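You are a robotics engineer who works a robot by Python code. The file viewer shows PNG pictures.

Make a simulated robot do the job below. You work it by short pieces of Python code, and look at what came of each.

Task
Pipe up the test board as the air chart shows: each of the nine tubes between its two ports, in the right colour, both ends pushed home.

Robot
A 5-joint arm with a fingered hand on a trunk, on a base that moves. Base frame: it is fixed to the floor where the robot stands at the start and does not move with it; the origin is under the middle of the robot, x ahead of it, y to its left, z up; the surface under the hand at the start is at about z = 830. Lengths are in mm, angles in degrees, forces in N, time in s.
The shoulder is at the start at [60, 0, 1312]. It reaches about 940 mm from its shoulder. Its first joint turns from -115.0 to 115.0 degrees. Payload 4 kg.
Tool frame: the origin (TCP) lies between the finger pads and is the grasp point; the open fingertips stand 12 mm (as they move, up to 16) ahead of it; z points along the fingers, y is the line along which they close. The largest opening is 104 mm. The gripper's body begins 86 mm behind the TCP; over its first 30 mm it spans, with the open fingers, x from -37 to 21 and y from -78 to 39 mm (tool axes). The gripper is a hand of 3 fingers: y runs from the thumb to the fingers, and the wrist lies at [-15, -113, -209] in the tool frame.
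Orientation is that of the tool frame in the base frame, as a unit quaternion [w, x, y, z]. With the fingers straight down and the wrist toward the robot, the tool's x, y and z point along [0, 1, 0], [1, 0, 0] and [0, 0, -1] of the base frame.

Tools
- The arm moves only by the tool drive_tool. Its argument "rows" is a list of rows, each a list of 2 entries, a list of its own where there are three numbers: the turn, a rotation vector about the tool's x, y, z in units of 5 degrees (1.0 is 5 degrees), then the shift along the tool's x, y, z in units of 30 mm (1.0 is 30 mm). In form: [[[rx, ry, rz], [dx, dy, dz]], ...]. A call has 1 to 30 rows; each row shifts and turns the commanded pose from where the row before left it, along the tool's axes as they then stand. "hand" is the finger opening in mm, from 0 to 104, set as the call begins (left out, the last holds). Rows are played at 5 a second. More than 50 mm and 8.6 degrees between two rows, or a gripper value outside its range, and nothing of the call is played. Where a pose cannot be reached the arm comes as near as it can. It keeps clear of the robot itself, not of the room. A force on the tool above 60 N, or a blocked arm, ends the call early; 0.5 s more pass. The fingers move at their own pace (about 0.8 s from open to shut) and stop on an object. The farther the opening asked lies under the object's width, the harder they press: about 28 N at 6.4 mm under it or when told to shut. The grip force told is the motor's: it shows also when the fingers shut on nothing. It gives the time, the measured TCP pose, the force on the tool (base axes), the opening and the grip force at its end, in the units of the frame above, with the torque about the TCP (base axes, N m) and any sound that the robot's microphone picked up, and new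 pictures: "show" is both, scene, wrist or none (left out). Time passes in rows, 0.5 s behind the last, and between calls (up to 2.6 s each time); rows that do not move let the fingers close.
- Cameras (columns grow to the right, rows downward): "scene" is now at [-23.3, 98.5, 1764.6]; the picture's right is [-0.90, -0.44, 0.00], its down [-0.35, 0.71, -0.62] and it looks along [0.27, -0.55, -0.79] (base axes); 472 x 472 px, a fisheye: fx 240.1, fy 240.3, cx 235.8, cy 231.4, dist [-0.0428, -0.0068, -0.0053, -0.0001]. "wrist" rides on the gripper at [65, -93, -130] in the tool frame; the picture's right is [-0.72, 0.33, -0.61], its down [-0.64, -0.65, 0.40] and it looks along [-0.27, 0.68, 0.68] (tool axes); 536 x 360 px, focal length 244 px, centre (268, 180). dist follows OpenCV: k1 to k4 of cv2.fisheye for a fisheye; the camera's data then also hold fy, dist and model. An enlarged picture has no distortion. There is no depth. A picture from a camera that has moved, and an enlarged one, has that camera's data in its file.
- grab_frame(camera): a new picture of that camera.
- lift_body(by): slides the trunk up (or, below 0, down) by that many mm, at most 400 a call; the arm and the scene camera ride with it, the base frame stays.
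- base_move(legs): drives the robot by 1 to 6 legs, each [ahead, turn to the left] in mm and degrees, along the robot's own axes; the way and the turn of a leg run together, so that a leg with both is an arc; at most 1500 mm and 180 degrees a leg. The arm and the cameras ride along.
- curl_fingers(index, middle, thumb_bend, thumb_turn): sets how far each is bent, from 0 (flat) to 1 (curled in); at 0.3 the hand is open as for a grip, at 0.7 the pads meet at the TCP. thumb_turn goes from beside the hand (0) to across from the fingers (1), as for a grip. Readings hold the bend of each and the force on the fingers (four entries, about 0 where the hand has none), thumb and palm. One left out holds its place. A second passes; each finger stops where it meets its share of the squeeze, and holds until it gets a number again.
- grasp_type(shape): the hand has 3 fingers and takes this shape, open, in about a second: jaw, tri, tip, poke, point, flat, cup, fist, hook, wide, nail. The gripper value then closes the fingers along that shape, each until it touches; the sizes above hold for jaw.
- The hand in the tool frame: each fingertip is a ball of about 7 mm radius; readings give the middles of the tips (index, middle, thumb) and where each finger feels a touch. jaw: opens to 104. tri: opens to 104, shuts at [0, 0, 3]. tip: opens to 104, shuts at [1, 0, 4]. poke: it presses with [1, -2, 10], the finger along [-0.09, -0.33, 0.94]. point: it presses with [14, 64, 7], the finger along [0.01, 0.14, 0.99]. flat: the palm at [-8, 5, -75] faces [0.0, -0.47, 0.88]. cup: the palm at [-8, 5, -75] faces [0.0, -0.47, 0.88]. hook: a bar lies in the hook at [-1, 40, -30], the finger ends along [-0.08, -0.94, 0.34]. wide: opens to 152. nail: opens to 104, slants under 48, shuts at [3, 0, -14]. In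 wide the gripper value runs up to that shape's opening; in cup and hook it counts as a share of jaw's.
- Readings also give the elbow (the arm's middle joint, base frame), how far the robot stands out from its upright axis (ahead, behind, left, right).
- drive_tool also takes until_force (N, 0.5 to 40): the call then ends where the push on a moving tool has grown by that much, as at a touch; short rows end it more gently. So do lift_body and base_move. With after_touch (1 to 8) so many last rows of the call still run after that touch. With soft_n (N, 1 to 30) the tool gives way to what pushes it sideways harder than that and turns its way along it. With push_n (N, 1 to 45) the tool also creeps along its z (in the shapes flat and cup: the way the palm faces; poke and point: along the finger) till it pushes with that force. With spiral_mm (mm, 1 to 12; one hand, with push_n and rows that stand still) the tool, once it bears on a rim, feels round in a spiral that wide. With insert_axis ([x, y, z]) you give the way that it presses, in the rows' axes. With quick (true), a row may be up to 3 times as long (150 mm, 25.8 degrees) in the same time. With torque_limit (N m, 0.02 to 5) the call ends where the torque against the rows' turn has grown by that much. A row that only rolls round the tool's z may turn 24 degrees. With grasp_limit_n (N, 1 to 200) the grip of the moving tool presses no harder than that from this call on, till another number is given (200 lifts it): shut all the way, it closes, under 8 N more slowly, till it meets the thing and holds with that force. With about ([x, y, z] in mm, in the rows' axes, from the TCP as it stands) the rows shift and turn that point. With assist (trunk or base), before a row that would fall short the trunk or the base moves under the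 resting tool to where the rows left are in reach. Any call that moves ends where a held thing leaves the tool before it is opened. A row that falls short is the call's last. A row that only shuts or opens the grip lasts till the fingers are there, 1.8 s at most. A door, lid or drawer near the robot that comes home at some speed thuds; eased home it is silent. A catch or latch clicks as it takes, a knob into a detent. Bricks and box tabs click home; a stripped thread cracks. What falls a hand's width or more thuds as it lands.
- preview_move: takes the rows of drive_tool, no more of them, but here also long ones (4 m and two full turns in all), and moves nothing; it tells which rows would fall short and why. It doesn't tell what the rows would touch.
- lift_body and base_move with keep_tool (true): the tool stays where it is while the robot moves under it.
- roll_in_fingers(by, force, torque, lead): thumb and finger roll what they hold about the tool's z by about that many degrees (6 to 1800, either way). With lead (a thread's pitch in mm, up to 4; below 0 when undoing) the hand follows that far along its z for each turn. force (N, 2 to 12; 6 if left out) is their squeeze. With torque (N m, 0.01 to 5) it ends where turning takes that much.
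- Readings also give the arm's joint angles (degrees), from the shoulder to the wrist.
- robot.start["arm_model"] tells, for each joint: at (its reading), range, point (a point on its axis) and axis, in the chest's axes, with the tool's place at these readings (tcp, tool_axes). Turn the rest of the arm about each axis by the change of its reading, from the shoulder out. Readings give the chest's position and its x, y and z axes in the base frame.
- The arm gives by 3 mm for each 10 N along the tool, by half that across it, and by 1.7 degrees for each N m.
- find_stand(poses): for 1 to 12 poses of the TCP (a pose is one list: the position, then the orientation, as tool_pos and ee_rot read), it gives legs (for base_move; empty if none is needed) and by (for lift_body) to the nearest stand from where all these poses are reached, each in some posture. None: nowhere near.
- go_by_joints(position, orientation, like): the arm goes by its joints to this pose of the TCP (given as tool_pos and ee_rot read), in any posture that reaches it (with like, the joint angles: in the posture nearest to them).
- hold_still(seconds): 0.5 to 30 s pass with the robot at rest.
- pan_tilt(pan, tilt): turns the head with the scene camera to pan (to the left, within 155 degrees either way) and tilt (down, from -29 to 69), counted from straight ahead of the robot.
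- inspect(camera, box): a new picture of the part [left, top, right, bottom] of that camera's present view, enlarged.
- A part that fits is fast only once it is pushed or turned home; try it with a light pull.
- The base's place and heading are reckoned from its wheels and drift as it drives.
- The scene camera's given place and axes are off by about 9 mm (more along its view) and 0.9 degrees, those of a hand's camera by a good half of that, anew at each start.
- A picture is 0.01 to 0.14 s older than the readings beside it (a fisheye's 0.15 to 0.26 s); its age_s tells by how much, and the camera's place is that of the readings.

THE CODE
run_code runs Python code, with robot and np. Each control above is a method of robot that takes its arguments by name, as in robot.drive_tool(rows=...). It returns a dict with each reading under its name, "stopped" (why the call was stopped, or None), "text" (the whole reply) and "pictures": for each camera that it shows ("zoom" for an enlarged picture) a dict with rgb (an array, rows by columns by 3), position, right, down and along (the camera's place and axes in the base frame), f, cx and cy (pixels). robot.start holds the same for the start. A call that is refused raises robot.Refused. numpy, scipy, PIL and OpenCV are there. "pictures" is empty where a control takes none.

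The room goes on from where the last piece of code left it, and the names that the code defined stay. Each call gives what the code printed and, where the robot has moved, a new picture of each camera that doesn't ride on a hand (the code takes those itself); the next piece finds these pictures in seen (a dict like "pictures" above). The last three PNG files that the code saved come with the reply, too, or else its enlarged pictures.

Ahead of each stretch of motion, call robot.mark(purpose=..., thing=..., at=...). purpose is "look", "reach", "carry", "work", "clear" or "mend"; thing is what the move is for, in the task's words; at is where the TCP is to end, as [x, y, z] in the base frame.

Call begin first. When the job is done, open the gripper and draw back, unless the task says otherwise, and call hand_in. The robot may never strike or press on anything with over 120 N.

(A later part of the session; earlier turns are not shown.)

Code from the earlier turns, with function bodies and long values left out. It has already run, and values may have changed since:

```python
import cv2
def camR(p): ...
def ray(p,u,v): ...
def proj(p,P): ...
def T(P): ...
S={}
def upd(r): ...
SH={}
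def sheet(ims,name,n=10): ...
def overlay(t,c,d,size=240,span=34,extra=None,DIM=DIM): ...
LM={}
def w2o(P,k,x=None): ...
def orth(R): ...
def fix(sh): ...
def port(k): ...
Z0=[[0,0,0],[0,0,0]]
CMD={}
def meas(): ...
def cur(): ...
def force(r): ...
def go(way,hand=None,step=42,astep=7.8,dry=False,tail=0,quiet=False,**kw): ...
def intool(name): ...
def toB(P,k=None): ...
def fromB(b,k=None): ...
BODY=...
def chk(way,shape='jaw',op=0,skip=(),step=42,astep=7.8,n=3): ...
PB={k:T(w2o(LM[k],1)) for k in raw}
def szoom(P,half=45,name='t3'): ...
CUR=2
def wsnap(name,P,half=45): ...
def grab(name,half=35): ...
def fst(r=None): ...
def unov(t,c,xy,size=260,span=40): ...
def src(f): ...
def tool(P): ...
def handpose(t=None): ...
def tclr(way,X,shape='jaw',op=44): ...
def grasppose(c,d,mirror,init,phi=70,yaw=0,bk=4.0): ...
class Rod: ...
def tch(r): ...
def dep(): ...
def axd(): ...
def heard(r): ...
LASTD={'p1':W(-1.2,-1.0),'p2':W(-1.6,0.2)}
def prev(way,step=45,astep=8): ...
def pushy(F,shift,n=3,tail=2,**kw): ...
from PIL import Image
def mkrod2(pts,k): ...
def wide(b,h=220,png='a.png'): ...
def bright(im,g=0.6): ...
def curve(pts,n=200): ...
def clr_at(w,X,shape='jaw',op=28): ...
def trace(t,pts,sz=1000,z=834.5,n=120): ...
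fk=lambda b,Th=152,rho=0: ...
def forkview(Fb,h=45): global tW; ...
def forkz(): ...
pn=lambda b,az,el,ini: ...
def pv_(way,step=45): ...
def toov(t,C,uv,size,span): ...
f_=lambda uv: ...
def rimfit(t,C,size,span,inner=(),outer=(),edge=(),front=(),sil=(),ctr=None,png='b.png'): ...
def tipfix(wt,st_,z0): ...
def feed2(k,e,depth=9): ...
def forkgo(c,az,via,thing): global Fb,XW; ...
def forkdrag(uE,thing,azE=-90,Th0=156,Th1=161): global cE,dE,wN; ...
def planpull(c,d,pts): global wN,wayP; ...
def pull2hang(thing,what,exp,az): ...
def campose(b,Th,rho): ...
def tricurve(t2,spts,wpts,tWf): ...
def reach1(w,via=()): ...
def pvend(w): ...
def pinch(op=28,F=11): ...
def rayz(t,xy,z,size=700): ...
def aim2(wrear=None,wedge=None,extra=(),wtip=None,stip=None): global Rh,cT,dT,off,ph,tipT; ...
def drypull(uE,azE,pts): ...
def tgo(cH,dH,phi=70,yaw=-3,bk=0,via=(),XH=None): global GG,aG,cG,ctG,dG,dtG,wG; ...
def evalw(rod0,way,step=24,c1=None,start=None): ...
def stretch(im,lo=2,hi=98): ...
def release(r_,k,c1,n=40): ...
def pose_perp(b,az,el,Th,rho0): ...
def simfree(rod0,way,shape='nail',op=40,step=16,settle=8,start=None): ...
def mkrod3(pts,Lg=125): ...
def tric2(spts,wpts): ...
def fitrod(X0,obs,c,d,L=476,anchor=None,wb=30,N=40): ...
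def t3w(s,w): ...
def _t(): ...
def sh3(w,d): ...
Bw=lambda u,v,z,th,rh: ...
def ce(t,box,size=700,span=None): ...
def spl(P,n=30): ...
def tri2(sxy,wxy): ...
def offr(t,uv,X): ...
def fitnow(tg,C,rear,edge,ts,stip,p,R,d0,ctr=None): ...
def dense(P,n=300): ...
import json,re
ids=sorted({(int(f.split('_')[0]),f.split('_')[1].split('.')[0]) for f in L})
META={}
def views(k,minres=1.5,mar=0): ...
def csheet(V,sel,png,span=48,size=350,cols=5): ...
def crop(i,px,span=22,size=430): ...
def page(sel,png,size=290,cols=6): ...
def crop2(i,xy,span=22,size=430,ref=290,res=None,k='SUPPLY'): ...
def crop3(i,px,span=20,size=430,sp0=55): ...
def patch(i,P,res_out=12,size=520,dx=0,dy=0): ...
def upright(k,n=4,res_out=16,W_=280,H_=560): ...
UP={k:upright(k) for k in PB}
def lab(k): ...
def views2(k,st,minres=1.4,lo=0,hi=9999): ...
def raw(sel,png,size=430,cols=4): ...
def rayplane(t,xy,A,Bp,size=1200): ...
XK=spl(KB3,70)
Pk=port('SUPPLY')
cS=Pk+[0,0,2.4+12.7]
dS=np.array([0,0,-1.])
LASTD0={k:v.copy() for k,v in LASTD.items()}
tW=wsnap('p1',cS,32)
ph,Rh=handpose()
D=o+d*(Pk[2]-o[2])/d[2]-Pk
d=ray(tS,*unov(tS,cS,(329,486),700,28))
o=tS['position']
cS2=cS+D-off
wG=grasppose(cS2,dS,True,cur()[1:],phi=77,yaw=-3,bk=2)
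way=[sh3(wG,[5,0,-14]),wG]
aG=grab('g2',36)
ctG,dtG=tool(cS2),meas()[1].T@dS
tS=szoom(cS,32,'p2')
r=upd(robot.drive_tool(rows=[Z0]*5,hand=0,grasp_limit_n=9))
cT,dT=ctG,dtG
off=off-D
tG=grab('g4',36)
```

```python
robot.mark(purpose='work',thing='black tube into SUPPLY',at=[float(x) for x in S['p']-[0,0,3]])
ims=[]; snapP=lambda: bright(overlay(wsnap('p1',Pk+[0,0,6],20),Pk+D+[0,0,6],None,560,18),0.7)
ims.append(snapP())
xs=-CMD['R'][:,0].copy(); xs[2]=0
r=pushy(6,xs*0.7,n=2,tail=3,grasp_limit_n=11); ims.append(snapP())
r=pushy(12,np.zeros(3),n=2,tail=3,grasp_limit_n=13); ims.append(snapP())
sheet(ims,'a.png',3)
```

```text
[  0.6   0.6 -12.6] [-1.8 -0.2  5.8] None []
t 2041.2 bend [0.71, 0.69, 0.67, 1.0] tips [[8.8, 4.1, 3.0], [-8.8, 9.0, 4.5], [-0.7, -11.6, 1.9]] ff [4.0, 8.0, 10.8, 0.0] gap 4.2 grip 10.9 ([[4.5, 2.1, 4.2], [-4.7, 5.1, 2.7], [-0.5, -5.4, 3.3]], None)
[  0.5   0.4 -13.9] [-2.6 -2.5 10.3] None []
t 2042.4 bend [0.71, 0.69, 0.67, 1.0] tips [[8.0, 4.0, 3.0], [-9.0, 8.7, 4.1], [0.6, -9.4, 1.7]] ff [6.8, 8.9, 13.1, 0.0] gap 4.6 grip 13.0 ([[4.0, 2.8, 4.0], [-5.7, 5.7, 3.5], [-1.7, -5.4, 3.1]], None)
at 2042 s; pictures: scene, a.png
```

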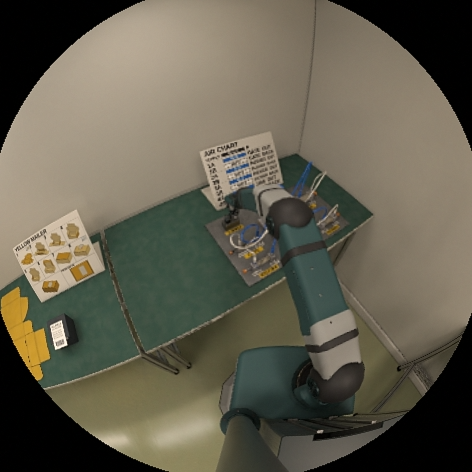

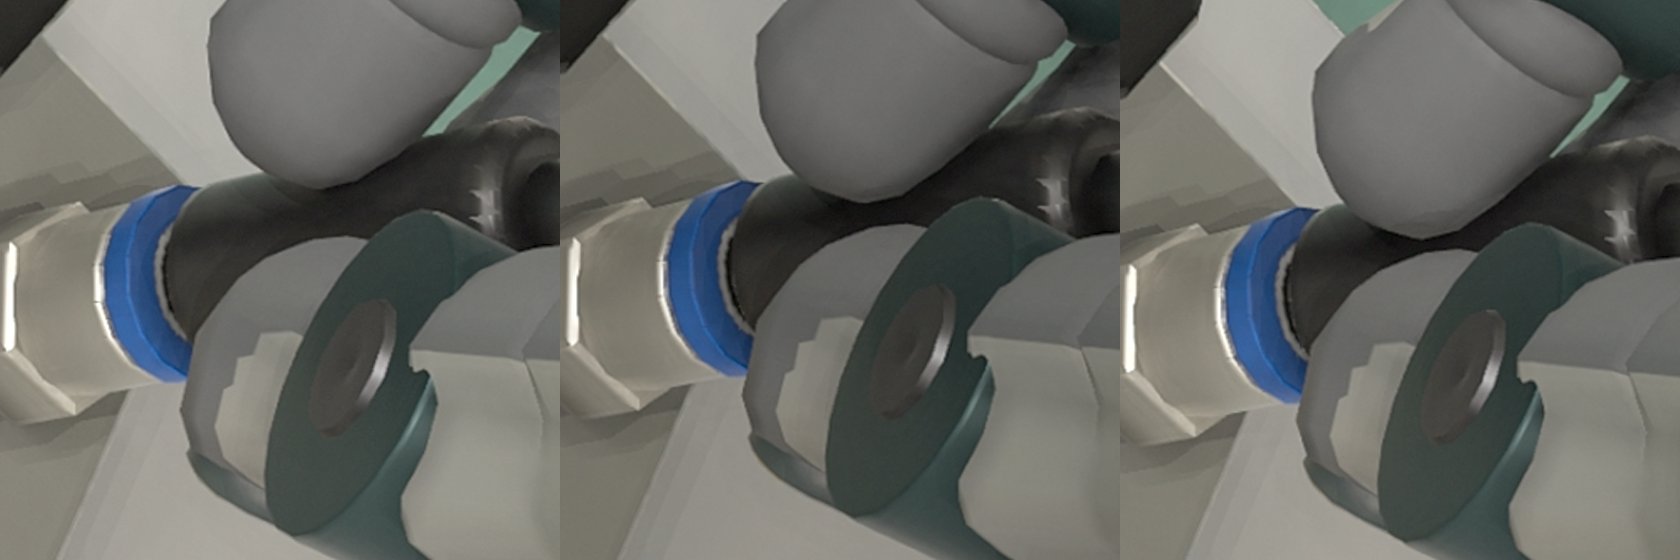

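```python
f=np.array(r['wrist_force']); f[2]=0
ims=[]
r=pushy(18,f/np.linalg.norm(f)*0.8,n=2,tail=3,grasp_limit_n=16); ims.append(snapP())
sheet(ims,'a.png',1)
```

```text
[ -0.5  -0.7 -18. ] [-3.3 -3.1 16.1] None []
t 2043.6 bend [0.71, 0.69, 0.67, 1.0] tips [[8.1, 3.0, 3.6], [-9.6, 9.1, 3.6], [-1.3, -9.0, 2.2]] ff [6.4, 11.6, 17.2, 0.0] gap 5.1 grip 16.1 ([[3.7, 2.6, 4.4], [-6.7, 6.1, 2.0], [-2.2, -3.9, 1.7]], None)
at 2044 s; pictures: scene, a.png
```

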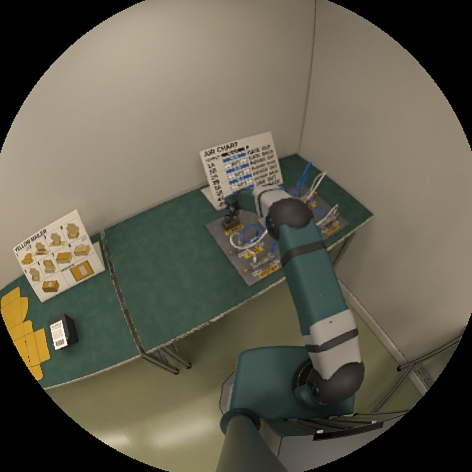

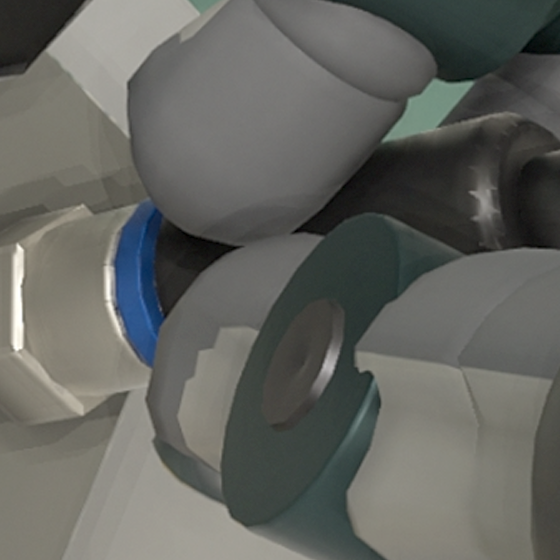

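```python
f=np.array(r['wrist_force']); f[2]=0
r=pushy(21,f/np.linalg.norm(f)*0.8,n=2,tail=2,grasp_limit_n=19); ims.append(snapP())
sheet(ims,'a.png',2)
```

```text
[ -0.3  -0.5 -19.5] [-4.  -4.7 20.8] None []
t 2044.7 bend [0.71, 0.69, 0.68, 1.0] tips [[8.3, 1.8, 2.7], [-9.6, 9.1, 3.6], [-0.9, -8.3, 2.6]] ff [17.0, 19.1, 20.0, 0.1] gap 2.8 grip 18.8 ([[3.4, 2.5, 7.4], [-6.8, 5.4, 3.0], [-1.9, -3.7, 2.4]], None)
at 2045 s; pictures: scene, a.png
```

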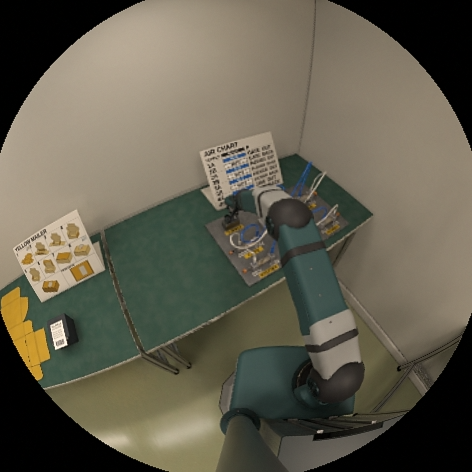

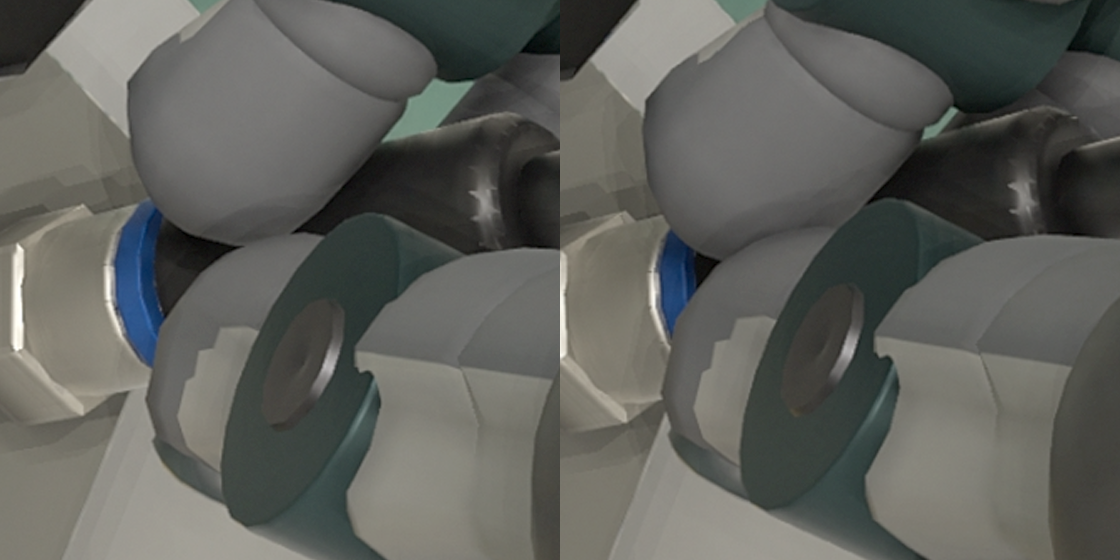

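```python
def bigcrop(i,k,st,cxy=None,span=13,size=580):
    m=META[i]; P=w2o(LM[k],st); v=P-np.array(m['position']); z=v@m['along']; res=m['f']/z
    im=np.asarray(Image.open('pics/%03d_zoom.png'%i).convert('RGB')); H_,W_=im.shape[:2]
    x,y=cxy if cxy else (m['f']*(v@m['right'])/z+m['cx'],m['f']*(v@m['down'])/z+m['cy']); sc=size/(2*span*res)
    a=bright(cv2.warpAffine(im,np.array([[sc,0,size/2-sc*x],[0,sc,size/2-sc*y]]),(size,size),flags=cv2.INTER_CUBIC),0.75).copy()
    cv2.putText(a,'%d cos %.2f'%(i,np.linalg.norm(v[:2])/np.linalg.norm(v)),(5,22),cv2.FONT_HERSHEY_SIMPLEX,0.7,(255,255,0),2); return a
sheet([bigcrop(2824,'4B',10),bigcrop(2836,'4B',10),bigcrop(2233,'4A',9),bigcrop(3214,'4A',11),bigcrop(4384,'4A',11),bigcrop(2819,'4B',10)],'a.png',3)
```

```text
at 2045 s; pictures: a.png
```

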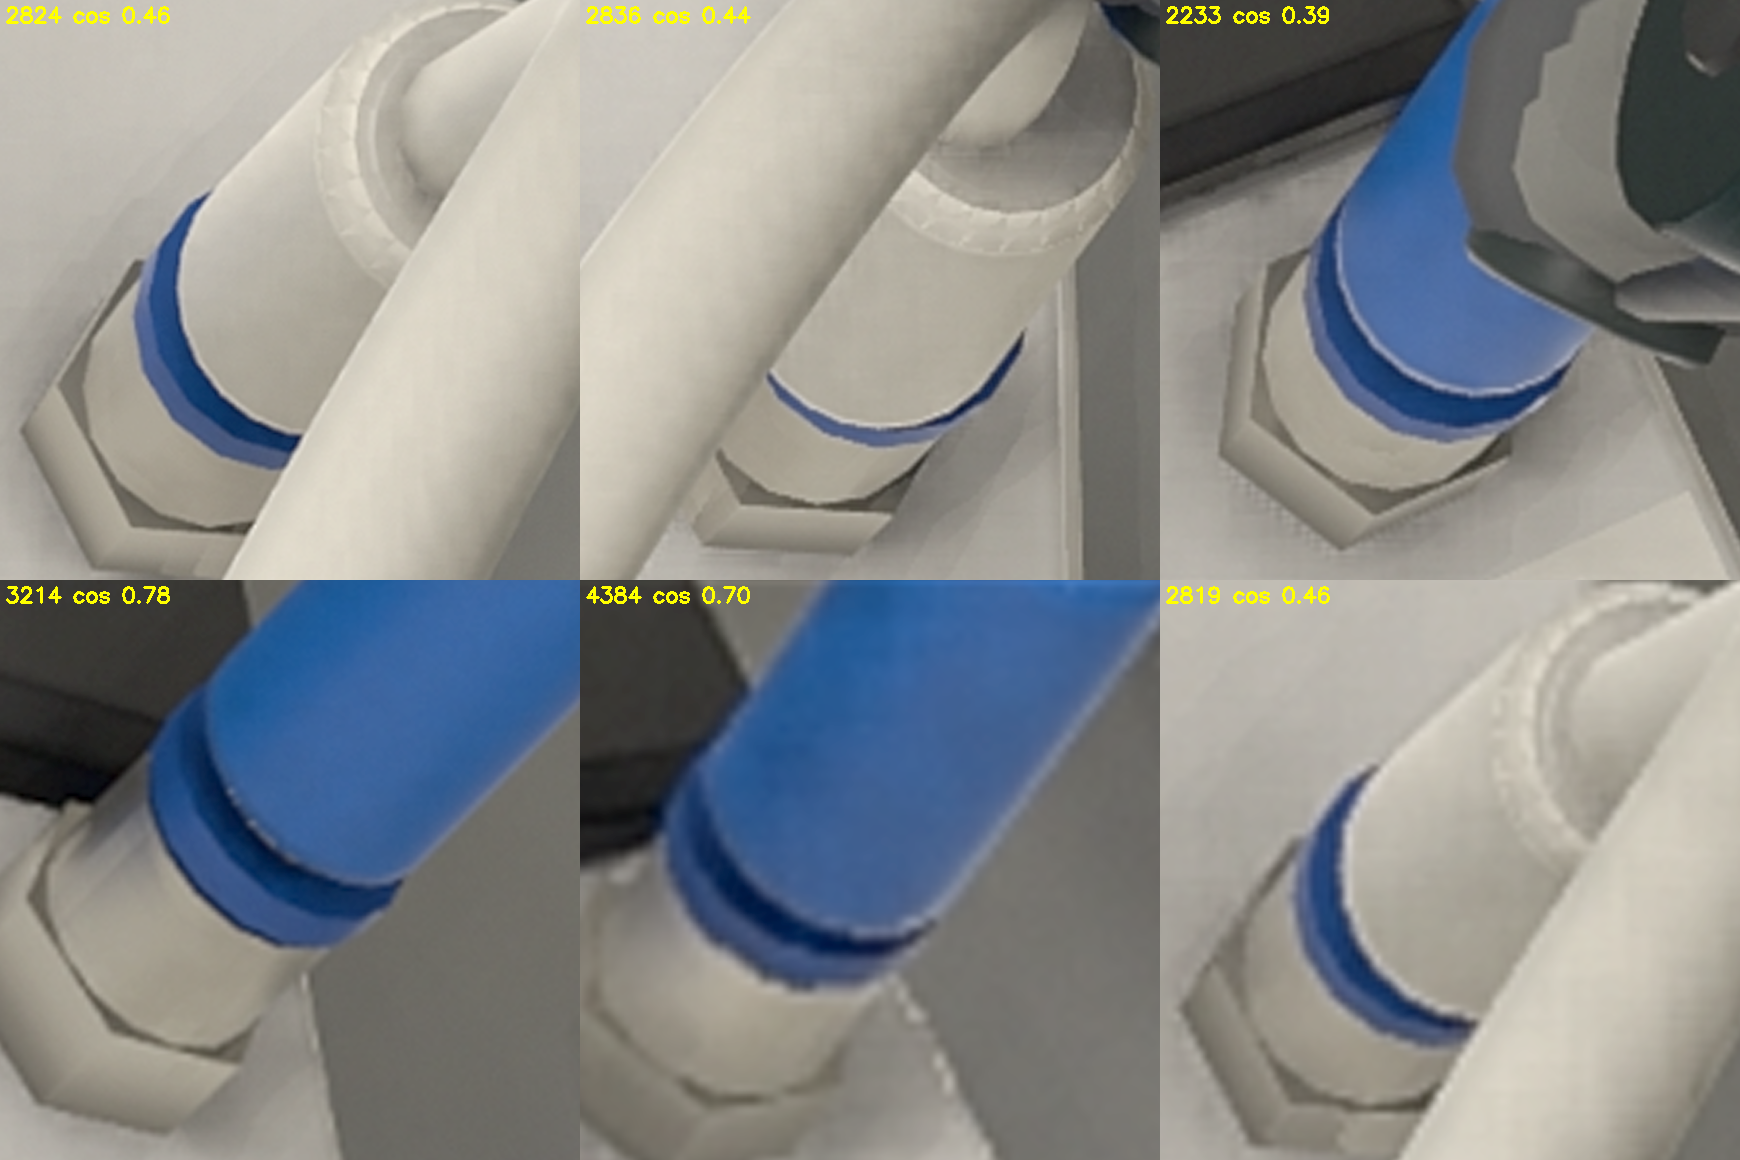

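```python
def hist(i,k,st,dx=0,dy=0,W_=280,H_=560):
    m=META[i]; P=w2o(LM[k],st); o=np.array(m['position']); v=P+[0,0,9]-o; a=v/np.linalg.norm(v); r_=np.cross(a,[0,0,1]); r_/=np.linalg.norm(r_); d_=np.cross(a,r_); cs=np.linalg.norm(a[:2])
    gy=(np.arange(H_)-H_/2)/9*cs+dy; gx=(np.arange(W_)-W_/2)/7+dx
    D=v+gx[None,:,None]*r_+gy[:,None,None]*d_; zz=D@np.array(m['along']); X=m['f']*(D@np.array(m['right']))/zz+m['cx']; Y=m['f']*(D@np.array(m['down']))/zz+m['cy']
    im=np.asarray(Image.open('pics/%03d_zoom.png'%i).convert('RGB')); a=bright(cv2.remap(im,X.astype('float32'),Y.astype('float32'),cv2.INTER_CUBIC),0.7).copy()
    cv2.putText(a,'%s %d'%(k,i),(5,22),cv2.FONT_HERSHEY_SIMPLEX,0.7,(255,255,0),2); return a
Va=views2('4B',10,1.0,2815,2990); Vb=views2('4B',11,1.0,2990,4500)
print([(a[0],a[1],a[2]) for a in Va]); print([(a[0],a[1],a[2]) for a in Vb if a[2]>500])
sheet([hist(2821,'4B',10,8)]+[hist(a[0],'4B',10,8) for a in Va if a[2]>500 and a[0]>2836][:5]+[hist(4377,'KB',11,8),hist(4665,'KB',11,8),hist(4136,'2B',11,8),hist(4379,'2B',11,8),hist(3012,'4B',11,8),hist(4379,'4B',11,8)],'a.png',6)
```

```text
[(2819, 3.3, 194), (2821, 2.0, 873), (2824, 8.9, 194), (2829, 3.6, 185), (2831, 2.0, 875), (2836, 6.7, 192), (2875, 1.0, 873)]
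[(3115, 1.0, 1043), (3146, 1.0, 1043), (3197, 1.0, 1042), (3204, 1.0, 1043), (3415, 1.7, 1043), (3421, 1.7, 1043), (3428, 1.7, 1043), (3436, 1.7, 1044), (3518, 1.0, 1043), (3527, 1.7, 1043), (3533, 1.7, 1043), (3540, 1.7, 1043), (3548, 1.7, 1045), (3554, 1.7, 1044), (3561, 1.7, 1046), (3565, 1.7, 1046), (3573, 1.7, 1046), (3579, 1.7, 1044), (3585, 1.7, 1042), (3592, 1.7, 1042), (3601, 1.7, 1043), (3616, 1.7, 1045), (3621, 1.1, 1042), (3630, 1.1, 1042), (3637, 1.1, 1043), (3643, 1.1, 1043), (3768, 1.7, 1043), (3794, 1.7, 1043), (3802, 1.7, 1043), (3849, 1.0, 1043), (3852, 1.7, 1043), (3857, 1.7, 1043), (3863, 1.7, 1043), (3869, 1.7, 1043), (3876, 1.7, 1043), (3882, 1.7, 1043), (3888, 1.7, 1043), (3894, 1.7, 1043), (3901, 1.7, 1043), (3909, 1.7, 1044), (3915, 1.7, 1045), (3921, 1.7, 1044), (3927, 1.7, 1045), (4123, 1.1, 1043), (4127, 1.0, 1043), (4136, 1.7, 1043), (4142, 1.7, 1043), (4149, 1.7, 1043), (4157, 1.7, 1045), (4164, 1.4, 1043), (4379, 1.7, 1043), (4386, 1.7, 1043), (4392, 1.7, 1043), (4400, 1.7, 1043), (4408, 1.7, 1044), (4418, 1.7, 1043), (4460, 1.1, 1043)]
at 2045 s; pictures: a.png
```

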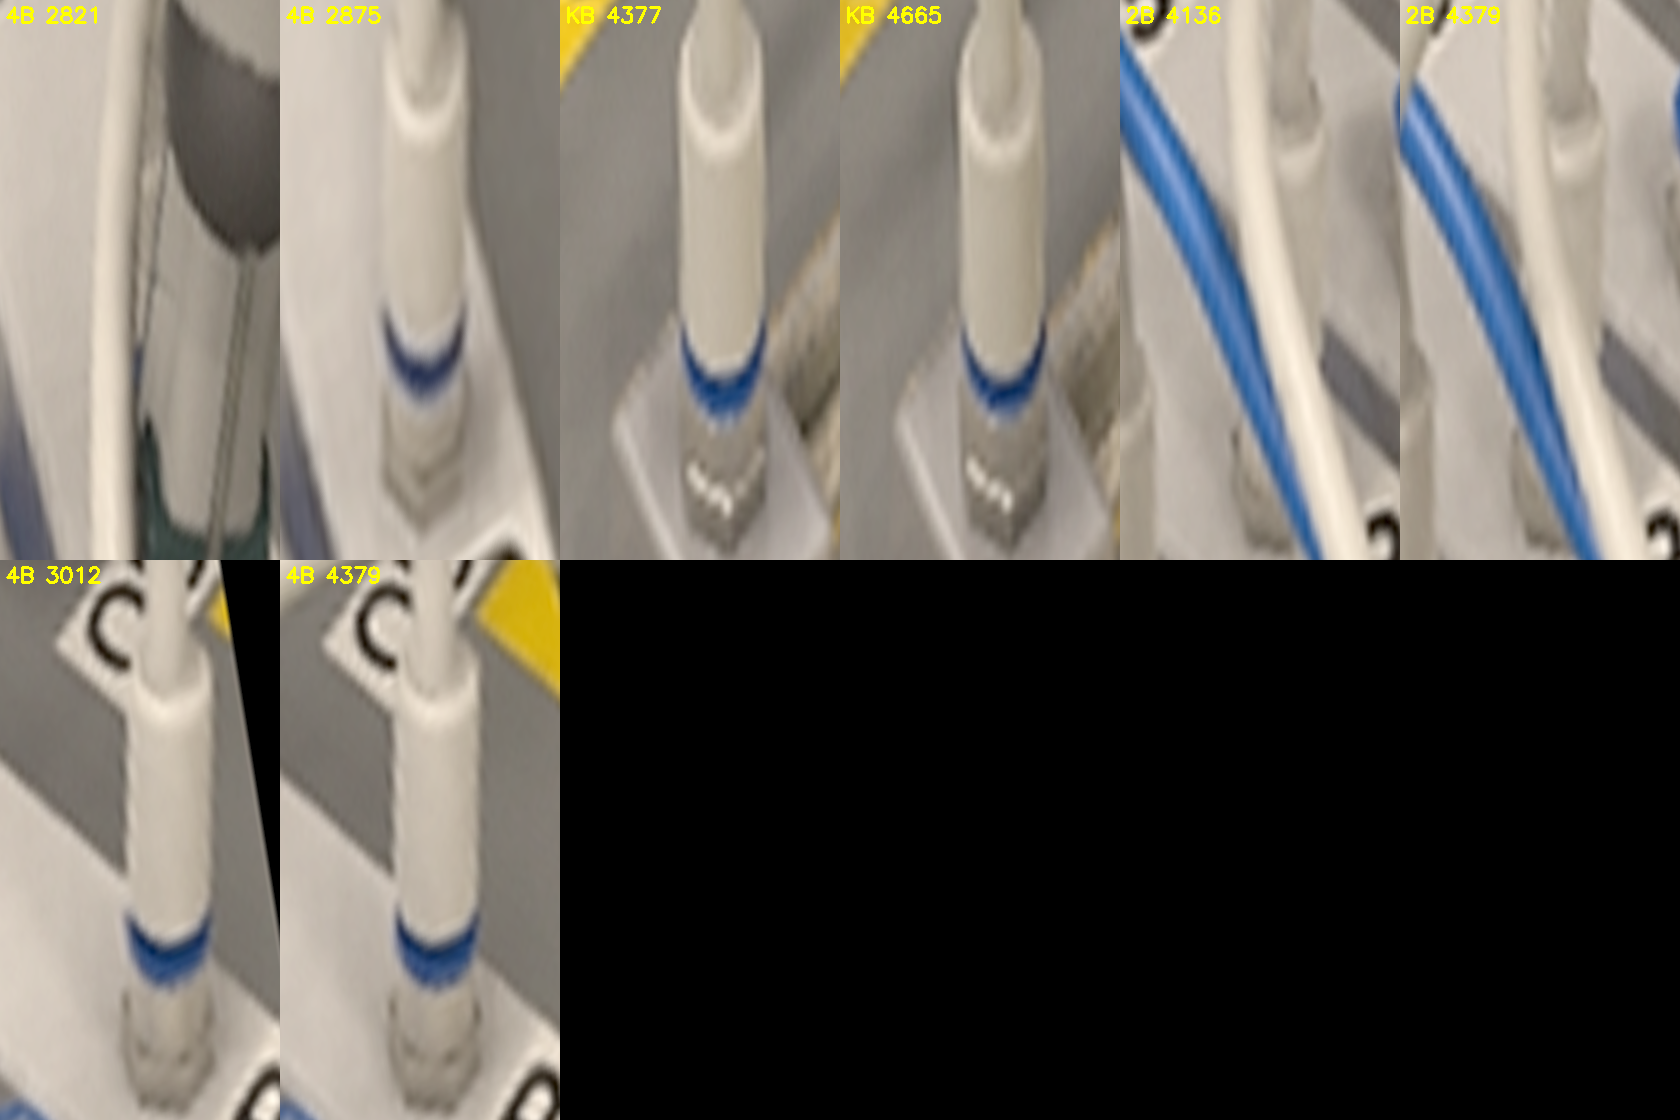

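```python
w0=(meas()[0],)+tuple(cur()[1:])
way=[sh3(w0,[4,0,-16]),sh3(w0,[14,0,-50]),Bw(70,480,1045,138,-18),Bw(20,380,1090,138,-12)]
chk([w0]+way,op=28,skip=('SUPPLY',)); tclr([w0]+way,XK[3:],op=28); assert prev([w0]+way)
robot.mark(purpose='clear',thing='black tube at SUPPLY',at=[float(x) for x in way[-1][0]])
r=go([w0],hand=26,tail=2,quiet=True,grasp_limit_n=200); fst(r)
r=go(way[:2],step=20,hand=26,quiet=True); print(r['stopped'],force(r).round(1))
imS=snapP()
r=go(way[2:],step=40)
sheet([imS],'b.png',1)
wide([200,420,930],220)
```

```text
9 rows; least [(14.7, 'index-knob', 0), (32.5, 'index-knob', 1), (59.2, 'thumb-GBt', 4)] IK bad [] q end [-28.  20. 114.   5. -12.]
tube clearance [(12.0, 'palm', 0), (17.3, 'middle', 2), (18.0, 'middle', 1)] of 22
8 every row is in reach
t 2045.7 bend [0.58, 0.59, 0.62, 1.0] tips [[9.1, 23.4, 4.0], [-9.5, 21.1, 3.8], [-0.6, -21.5, 2.1]] ff [0.0, 0.0, 0.0, 0.0] gap 26.8 grip 0.1 ('', None)
None [-0.3  0.2  0.6]
t 2048.9 uvz [  68.6  390.1 1087. ] Th 138.2 rho -12.3 off 0.11 F [-0.4  0.7 -0.4] gap 27.1 grip 0.0 sh [ -82. -151. 1198.] hd 46.2 q [-27.7  19.9 113.7   4.6 -12.2] None
  err [-0.   1.2 -3.4] 0.36 deg ff [0.  0.  0.1 0.  0.1 0. ]
at 2049 s; pictures: scene, b.png, a.png
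```

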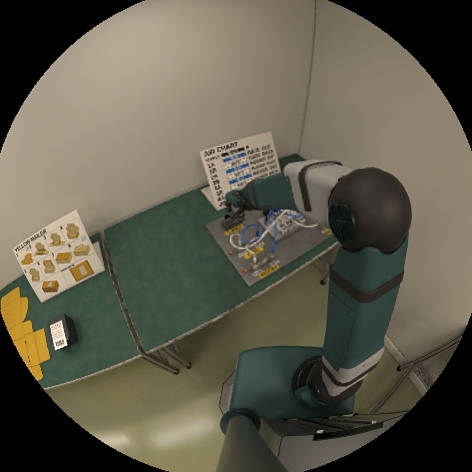

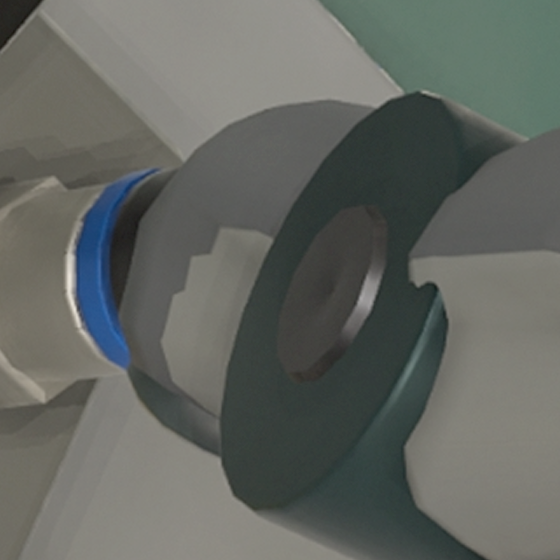

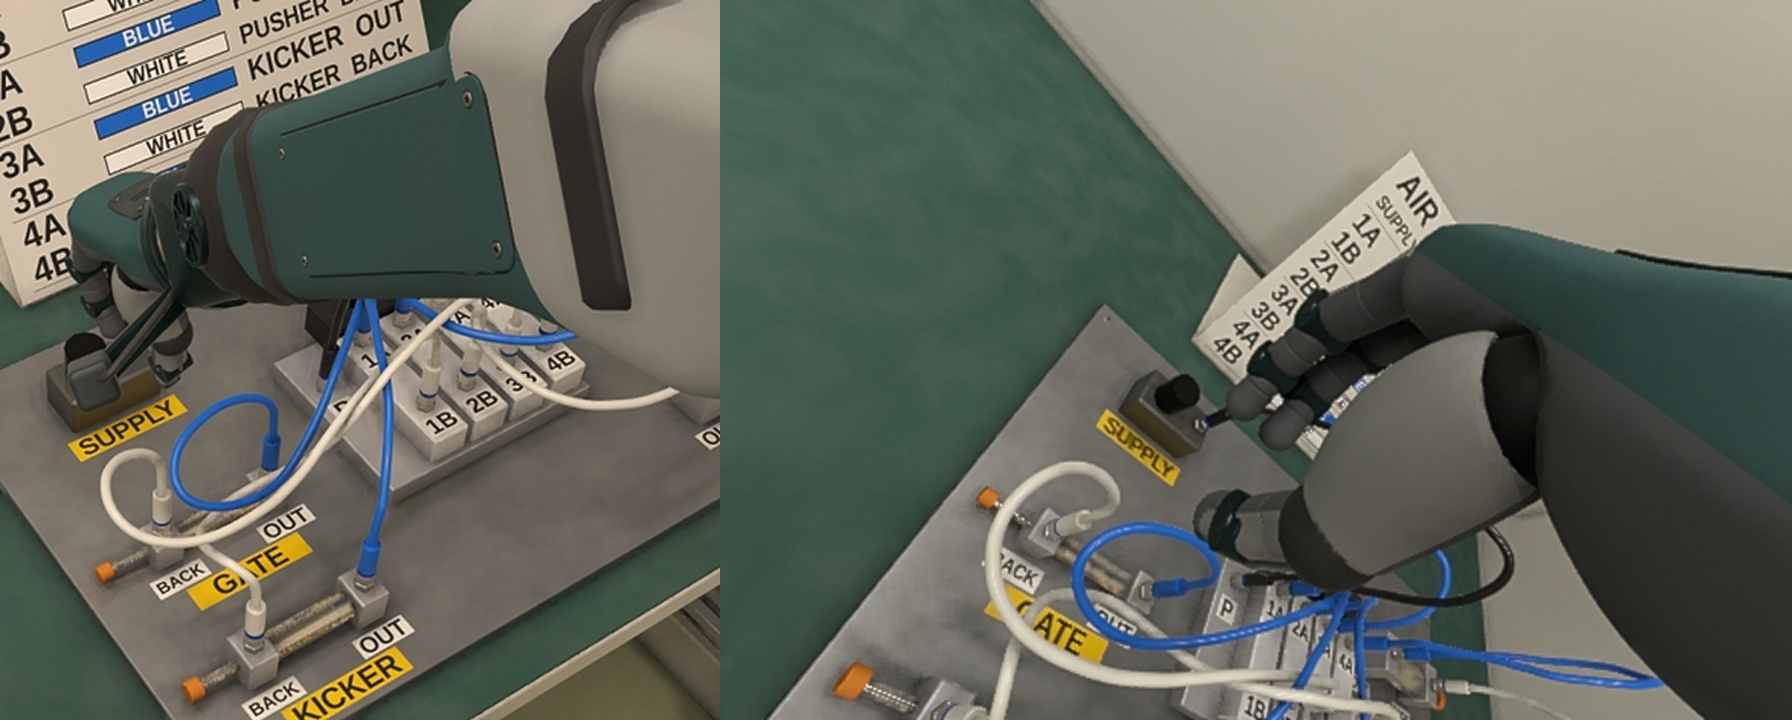

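```python
tWtop=robot.grab_frame(camera='wrist')['pictures']['wrist']
rng=np.random.default_rng(0)
def upright2(k,n=8,W_=280,H_=560,oz=0):
    P=port(k)+LASTD0['p2']; acc=[]
    for j in range(n):
        t=szoom(P+[0,0,8]+rng.uniform(-12,12,3),24,'k11'); v=P+[0,0,9]-t['position']; a=v/np.linalg.norm(v); r_=np.cross(a,[0,0,1]); r_/=np.linalg.norm(r_); d_=np.cross(a,r_); cs=np.linalg.norm(a[:2])
        gy=(np.arange(H_)-H_/2)/12.8*cs+2.5; gx=(np.arange(W_)-W_/2)/14.5
        D=P+[0,0,9]+gx[None,:,None]*r_+gy[:,None,None]*d_; uv=proj(t,D.reshape(-1,3)).reshape(H_,W_,2)-0.5
        acc.append(cv2.remap(np.asarray(t['rgb']).astype('uint8'),uv[...,0].astype('float32'),uv[...,1].astype('float32'),cv2.INTER_CUBIC).astype(float))
    return np.mean(acc,0)
def bandw(im):
    b=(im[...,2]-im[...,0])/(im.sum(2)+30); cols=b[350:520].clip(0).sum(0); x=int(np.round((cols*np.arange(len(cols))).sum()/cols.sum())); p=im[:,x-15:x+15,0].mean(1)
    i=350+p[350:520].argmin(); lo=p[i]; a=i
    while p[a]<(lo+p[i-50:i-35].mean())/2: a-=1
    c=i
    while p[c]<(lo+p[i+40:i+55].mean())/2: c+=1
    return (c-a)/12.8
for k in ('KB','GB','1B','2B','KO','GO'):
    UP[k]=upright2(k)
    if k[1]=='B': print(k,'band %.1f mm'%bandw(UP[k]))
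sheet([lab(k) for k in ('KB','GB','1B','2B','KO','GO')],'a.png',6)
```

```text
KB band 4.3 mm
GB band 3.0 mm
1B band 3.3 mm
2B band 4.1 mm
at 2049 s; pictures: a.png
```

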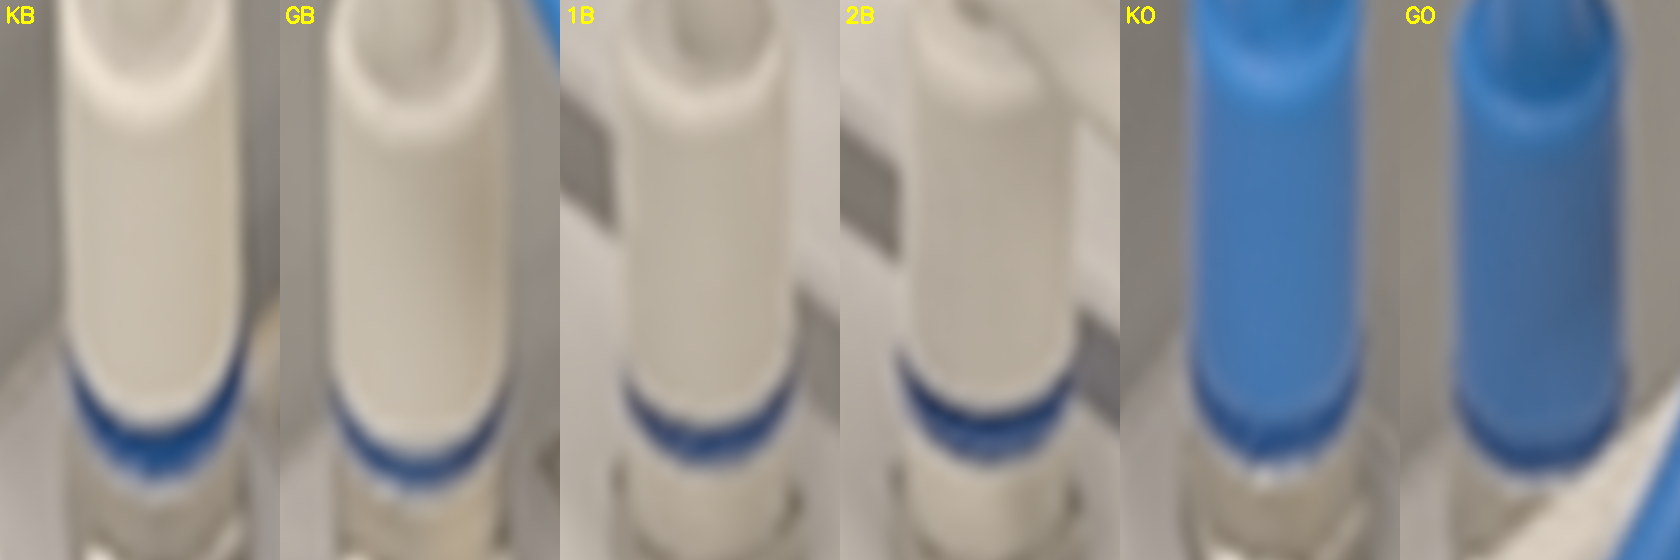

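```python
cand=[i for i,m in META.items() if i>4660 and i<4690]
print([(i,Image.open('pics/%03d_zoom.png'%i).size,META[i]['f']) for i in cand])
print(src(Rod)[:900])
Image.fromarray(bright(cv2.resize(np.asarray(tWtop['rgb'])[180:,236:],(1500,900),interpolation=cv2.INTER_CUBIC),0.85)).save('b.png')
print(toB(np.array(tWtop['position'])))
```

```text
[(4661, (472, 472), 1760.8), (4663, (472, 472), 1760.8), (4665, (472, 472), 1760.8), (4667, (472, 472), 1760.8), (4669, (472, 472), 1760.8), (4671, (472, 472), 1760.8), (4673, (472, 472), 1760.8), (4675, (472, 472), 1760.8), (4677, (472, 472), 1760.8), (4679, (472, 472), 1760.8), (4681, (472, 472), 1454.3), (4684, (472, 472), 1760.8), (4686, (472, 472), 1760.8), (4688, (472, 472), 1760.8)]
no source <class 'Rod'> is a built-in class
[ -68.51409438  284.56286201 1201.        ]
at 2049 s; pictures: b.png
```

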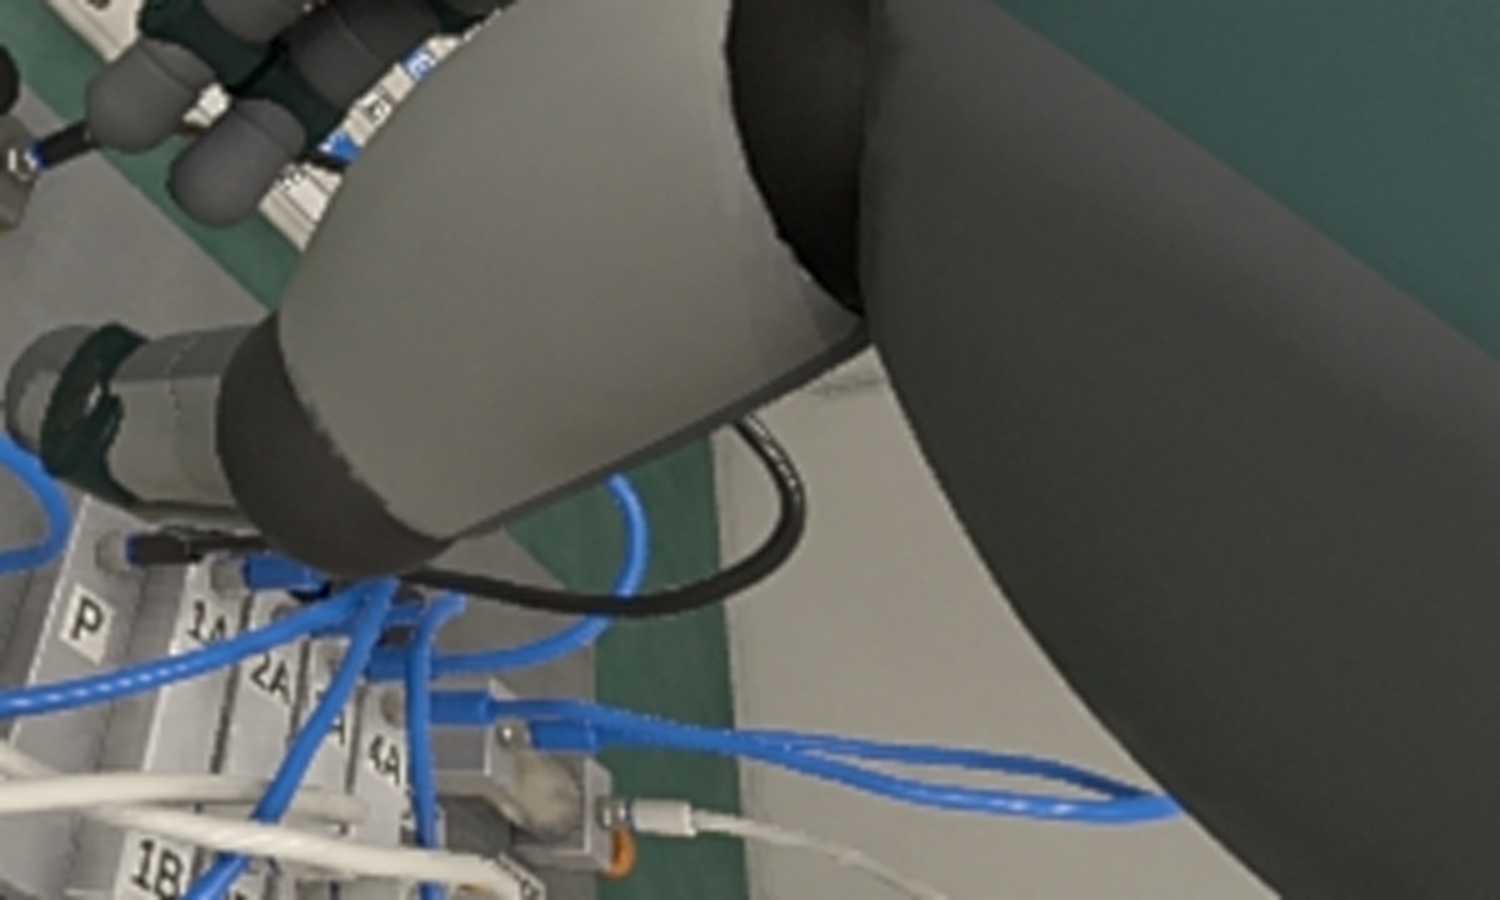

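```python
print([(i,round(m['f'])) for i,m in META.items() if 4590<i<4640])
sh_=SH['k11']; Dm=camR(fix(sh_)['base'])@orth(camR(sh_['base'])).T; dO=fix(sh_)['base']['position']-np.array(sh_['base']['position'])
def tile(i):
    m=META[i]; t={k:(np.array(v,float) if isinstance(v,list) else v) for k,v in m.items()}; t['right'],t['down'],t['along']=(Dm@orth(camR(t))).T; t['position']=t['position']+dO-LASTD0['p2']; t['rgb']=np.asarray(Image.open('pics/%03d_zoom.png'%i).convert('RGB')); return t
iw=min((m['f'],i) for i,m in META.items() if 4600<i<4640)[1]; tF=tile(iw); print(iw,[ (k,(proj(tF,port(k))*1300/472).round()) for k in ('4A','JO','JB','4B','3A')])
```

```text
[(4594, 953), (4596, 893), (4602, 613), (4604, 1761), (4609, 797), (4611, 1761), (4616, 790), (4618, 1761), (4625, 650), (4627, 1761), (4632, 1185), (4634, 988)]
4602 [('4A', array([-2454.,   335.])), ('JO', array([-896., -186.])), ('JB', array([-130., -324.])), ('4B', array([-2020.,  1205.])), ('3A', array([-3830.,   655.]))]
at 2049 s; pictures: none, as the robot has not moved
```

```python
print([(i,round(m['f']),round(m['position'][2])) for i,m in META.items() if 4630<i<4665])
iw=min((m['f'],i) for i,m in META.items() if 4630<i<4665 and m['position'][2]>1600)[1]; tF=tile(iw); print(iw,[ (k,(proj(tF,port(k))*1300/472).round()) for k in ('4A','JO','JB','4B','3A')])
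sh2=dict(cam='wrist',base=tWtop,tiles=[],stand=CUR,S={k:np.copy(v) for k,v in S.items()}); tT=fix(sh2)['base']
print([(k,((proj(tT,port(k))-[236,180])*5).round()) for k in ('4A','JO','JB','3A','P')])
def tri_curve(spts,wpts):
    k=472/1300; Sd=dense(np.array(spts,float)); RA=np.array([ray(tF,x*k,y*k) for x,y in Sd]); oa=tF['position']; out=[]
    for x,y in wpts:
        db=ray(tT,x/5+236,y/5+180); ob=tT['position']; n=np.cross(RA,db); dist=(n@(ob-oa))/np.linalg.norm(n,axis=1); cr=np.where(np.diff(np.sign(dist))!=0)[0]; cs_=[]
        for i in cr:
            s=np.linalg.lstsq(np.c_[RA[i],-db],ob-oa,rcond=None)[0]; cs_.append((int(i),toB(oa+RA[i]*s[0]).round().tolist()))
        print((x,y),cs_)
s4A=[(617,560),(624,520),(660,455),(710,380),(750,310),(780,260),(803,238),(810,250),(790,285),(750,365),(715,445),(697,495)]
tri_curve(s4A,[(560,710),(650,728),(760,750),(900,795),(1050,808),(1170,805),(1080,775),(950,750),(820,742)])
s3A=[(570,585),(578,530),(577,480),(555,448),(525,440),(490,458),(462,500),(452,545),(465,590),(485,640),(497,730),(497,830),(482,915)]
print(); tri_curve(s3A,[(480,662),(560,645),(615,600),(638,530),(618,482),(385,595),(330,700),(280,800),(215,885)])
```

```text
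[(4632, 1185, 1045), (4634, 988, 1654), (4642, 648, 1654), (4645, 1761, 1654), (4647, 1761, 1654), (4649, 1761, 1654), (4651, 1761, 1654), (4653, 1761, 1654), (4655, 1761, 1654), (4657, 1761, 1654), (4659, 1761, 1654), (4661, 1761, 1654), (4663, 1761, 1654)]
4642 [('4A', array([607., 592.])), ('JO', array([683., 524.])), ('JB', array([782., 478.])), ('4B', array([686., 664.])), ('3A', array([562., 614.]))]
[('4A', array([435., 714.])), ('JO', array([538., 733.])), ('JB', array([635., 813.])), ('3A', array([382., 672.])), ('P', array([149., 555.]))]
(560, 710) [(15, [369.0, 467.0, 952.0])]
(650, 728) [(34, [370.0, 461.0, 985.0]), (279, [482.0, 506.0, 932.0])]
(760, 750) [(59, [380.0, 459.0, 1017.0]), (256, [472.0, 494.0, 981.0])]
(900, 795) [(84, [381.0, 447.0, 1057.0]), (235, [447.0, 470.0, 1037.0])]
(1050, 808) [(123, [410.0, 454.0, 1089.0]), (198, [465.0, 474.0, 1077.0])]
(1170, 805) []
(1080, 775) [(151, [459.0, 482.0, 1090.0]), (173, [503.0, 499.0, 1081.0])]
(950, 750) [(122, [449.0, 485.0, 1055.0]), (199, [513.0, 510.0, 1038.0])]
(820, 742) [(83, [414.0, 474.0, 1024.0]), (236, [491.0, 504.0, 997.0])]

(480, 662) [(10, [336.0, 469.0, 939.0]), (161, [198.0, 408.0, 1027.0])]
(560, 645) [(30, [338.0, 475.0, 969.0]), (148, [187.0, 407.0, 1054.0])]
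(615, 600) [(49, [345.0, 493.0, 986.0]), (135, [187.0, 415.0, 1067.0])]
(638, 530) [(69, [333.0, 510.0, 1001.0]), (115, [220.0, 448.0, 1056.0])]
(618, 482) []
(385, 595) [(4, [408.0, 533.0, 841.0]), (165, [240.0, 447.0, 967.0])]
(330, 700) [(189, [222.0, 411.0, 967.0])]
(280, 800) [(208, [199.0, 379.0, 974.0])]
(215, 885) [(226, [184.0, 356.0, 973.0])]
at 2049 s; pictures: none, as the robot has not moved
```

```python
def leanplane(t,pts,A,Bp,lean,size=1300):
    s=472/size; A=fromB(A); Bp=fromB(Bp); e=(Bp-A); e[2]=0; e/=np.linalg.norm(e); h=np.cross([0,0,1],e); up=np.array([0,0,1])*np.cos(lean)+h*np.sin(lean); n=np.cross(e,up); A=A+[0,0,35]; o=t['position']; out=[]
    for x,y in pts:
        d=ray(t,x*s,y*s); out.append(toB(o+d*((A-o)@n)/(d@n)))
    return np.array(out)
s4B=[(698,618),(706,594),(745,545),(800,480),(860,400),(908,338),(928,312),(890,325),(850,355),(820,400),(799,440)]
for ln in (-25,-15,-5,5):
    Q=leanplane(tF,s4B,PB['4B'],PB['JB'],np.radians(ln)); print(ln,np.linalg.norm(np.diff(Q,axis=0),axis=1).sum().round()+20,Q[[1,3,6,8]].round().tolist())
for ln in (-15,-8,0):
    Q=leanplane(tF,s4A,PB['4A'],PB['JO'],np.radians(ln)); print(ln,np.linalg.norm(np.diff(Q,axis=0),axis=1).sum().round(),Q[[2,4,6,9]].round().tolist())
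print([(n,len(l)) for n,l in BODY]); print([(n,np.round(l[0]).tolist(),np.round(l[-1]).tolist()) for n,l in BODY])
```

```text
-25 456.0 [[398.0, 417.0, 924.0], [461.0, 423.0, 979.0], [564.0, 447.0, 1043.0], [598.0, 511.0, 959.0]]
-15 648.0 [[413.0, 428.0, 907.0], [403.0, 384.0, 1033.0], [417.0, 355.0, 1153.0], [559.0, 485.0, 991.0]]
-5 38969.0 [[319.0, 359.0, 1012.0], [1238.0, 953.0, 250.0], [-3328.0, -1990.0, 3948.0], [938.0, 740.0, 683.0]]
5 1484.0 [[372.0, 398.0, 952.0], [591.0, 512.0, 857.0], [1059.0, 757.0, 673.0], [676.0, 564.0, 896.0]]
-15 726.0 [[329.0, 420.0, 1058.0], [330.0, 390.0, 1165.0], [346.0, 385.0, 1201.0], [407.0, 439.0, 1072.0]]
-8 480.0 [[372.0, 456.0, 1014.0], [418.0, 458.0, 1092.0], [453.0, 465.0, 1121.0], [462.0, 482.0, 1023.0]]
0 420.0 [[394.0, 474.0, 991.0], [467.0, 496.0, 1051.0], [515.0, 511.0, 1074.0], [491.0, 503.0, 999.0]]
[('palm', 15), ('wrist', 18), ('cam', 10)]
[('palm', [8.0, 24.0, -79.0, 14.0], [-12.0, -45.0, -112.0, 28.0]), ('wrist', [-15.0, -45.0, -120.0, 32.0], [-15.0, -113.0, -209.0, 47.0]), ('cam', [66.0, -96.0, -135.0, 19.0], [10.0, -85.0, -165.0, 10.0])]
at 2049 s; pictures: none, as the robot has not moved
```

```python
WM={i:json.load(open('pics/%03d_wrist.json'%i)) for i,c in ids if c=='wrist' and i>4380}
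def wt(i):
    t={k:(np.array(v,float) if isinstance(v,list) else v) for k,v in WM[i].items()}; t['rgb']=np.asarray(Image.open('pics/%03d_wrist.png'%i).convert('RGB')); return t
good=[]
for i in WM:
    t=wt(i); uv=proj(t,fromB([430,415,1000])); 
    if 20<uv[0]<300 and 0<uv[1]<340 and (fromB([430,415,1000])-t['position'])@t['along']>0: good.append(i); print(i,toB(t['position']).round(),uv.round())
sel=good[-6:]
ims=[]
for i in sel:
    a=wt(i)['rgb'].copy(); cv2.putText(a,str(i),(440,22),cv2.FONT_HERSHEY_SIMPLEX,0.7,(255,255,0),2); ims.append(a)
if ims: sheet(ims,'a.png',3)
```

```text
4424 [ 266.  289. 1138.] [260. 100.]
4466 [ 235.  217. 1110.] [258.  23.]
4468 [ 235.  217. 1110.] [258.  23.]
4472 [ 341.  297. 1076.] [162.  57.]
4479 [ 351.  307. 1068.] [162.  36.]
4486 [ 350.  305. 1062.] [163.  20.]
4593 [ 291.  202. 1101.] [111.   8.]
4597 [ 291.  202. 1101.] [111.   8.]
at 2049 s; pictures: a.png
```

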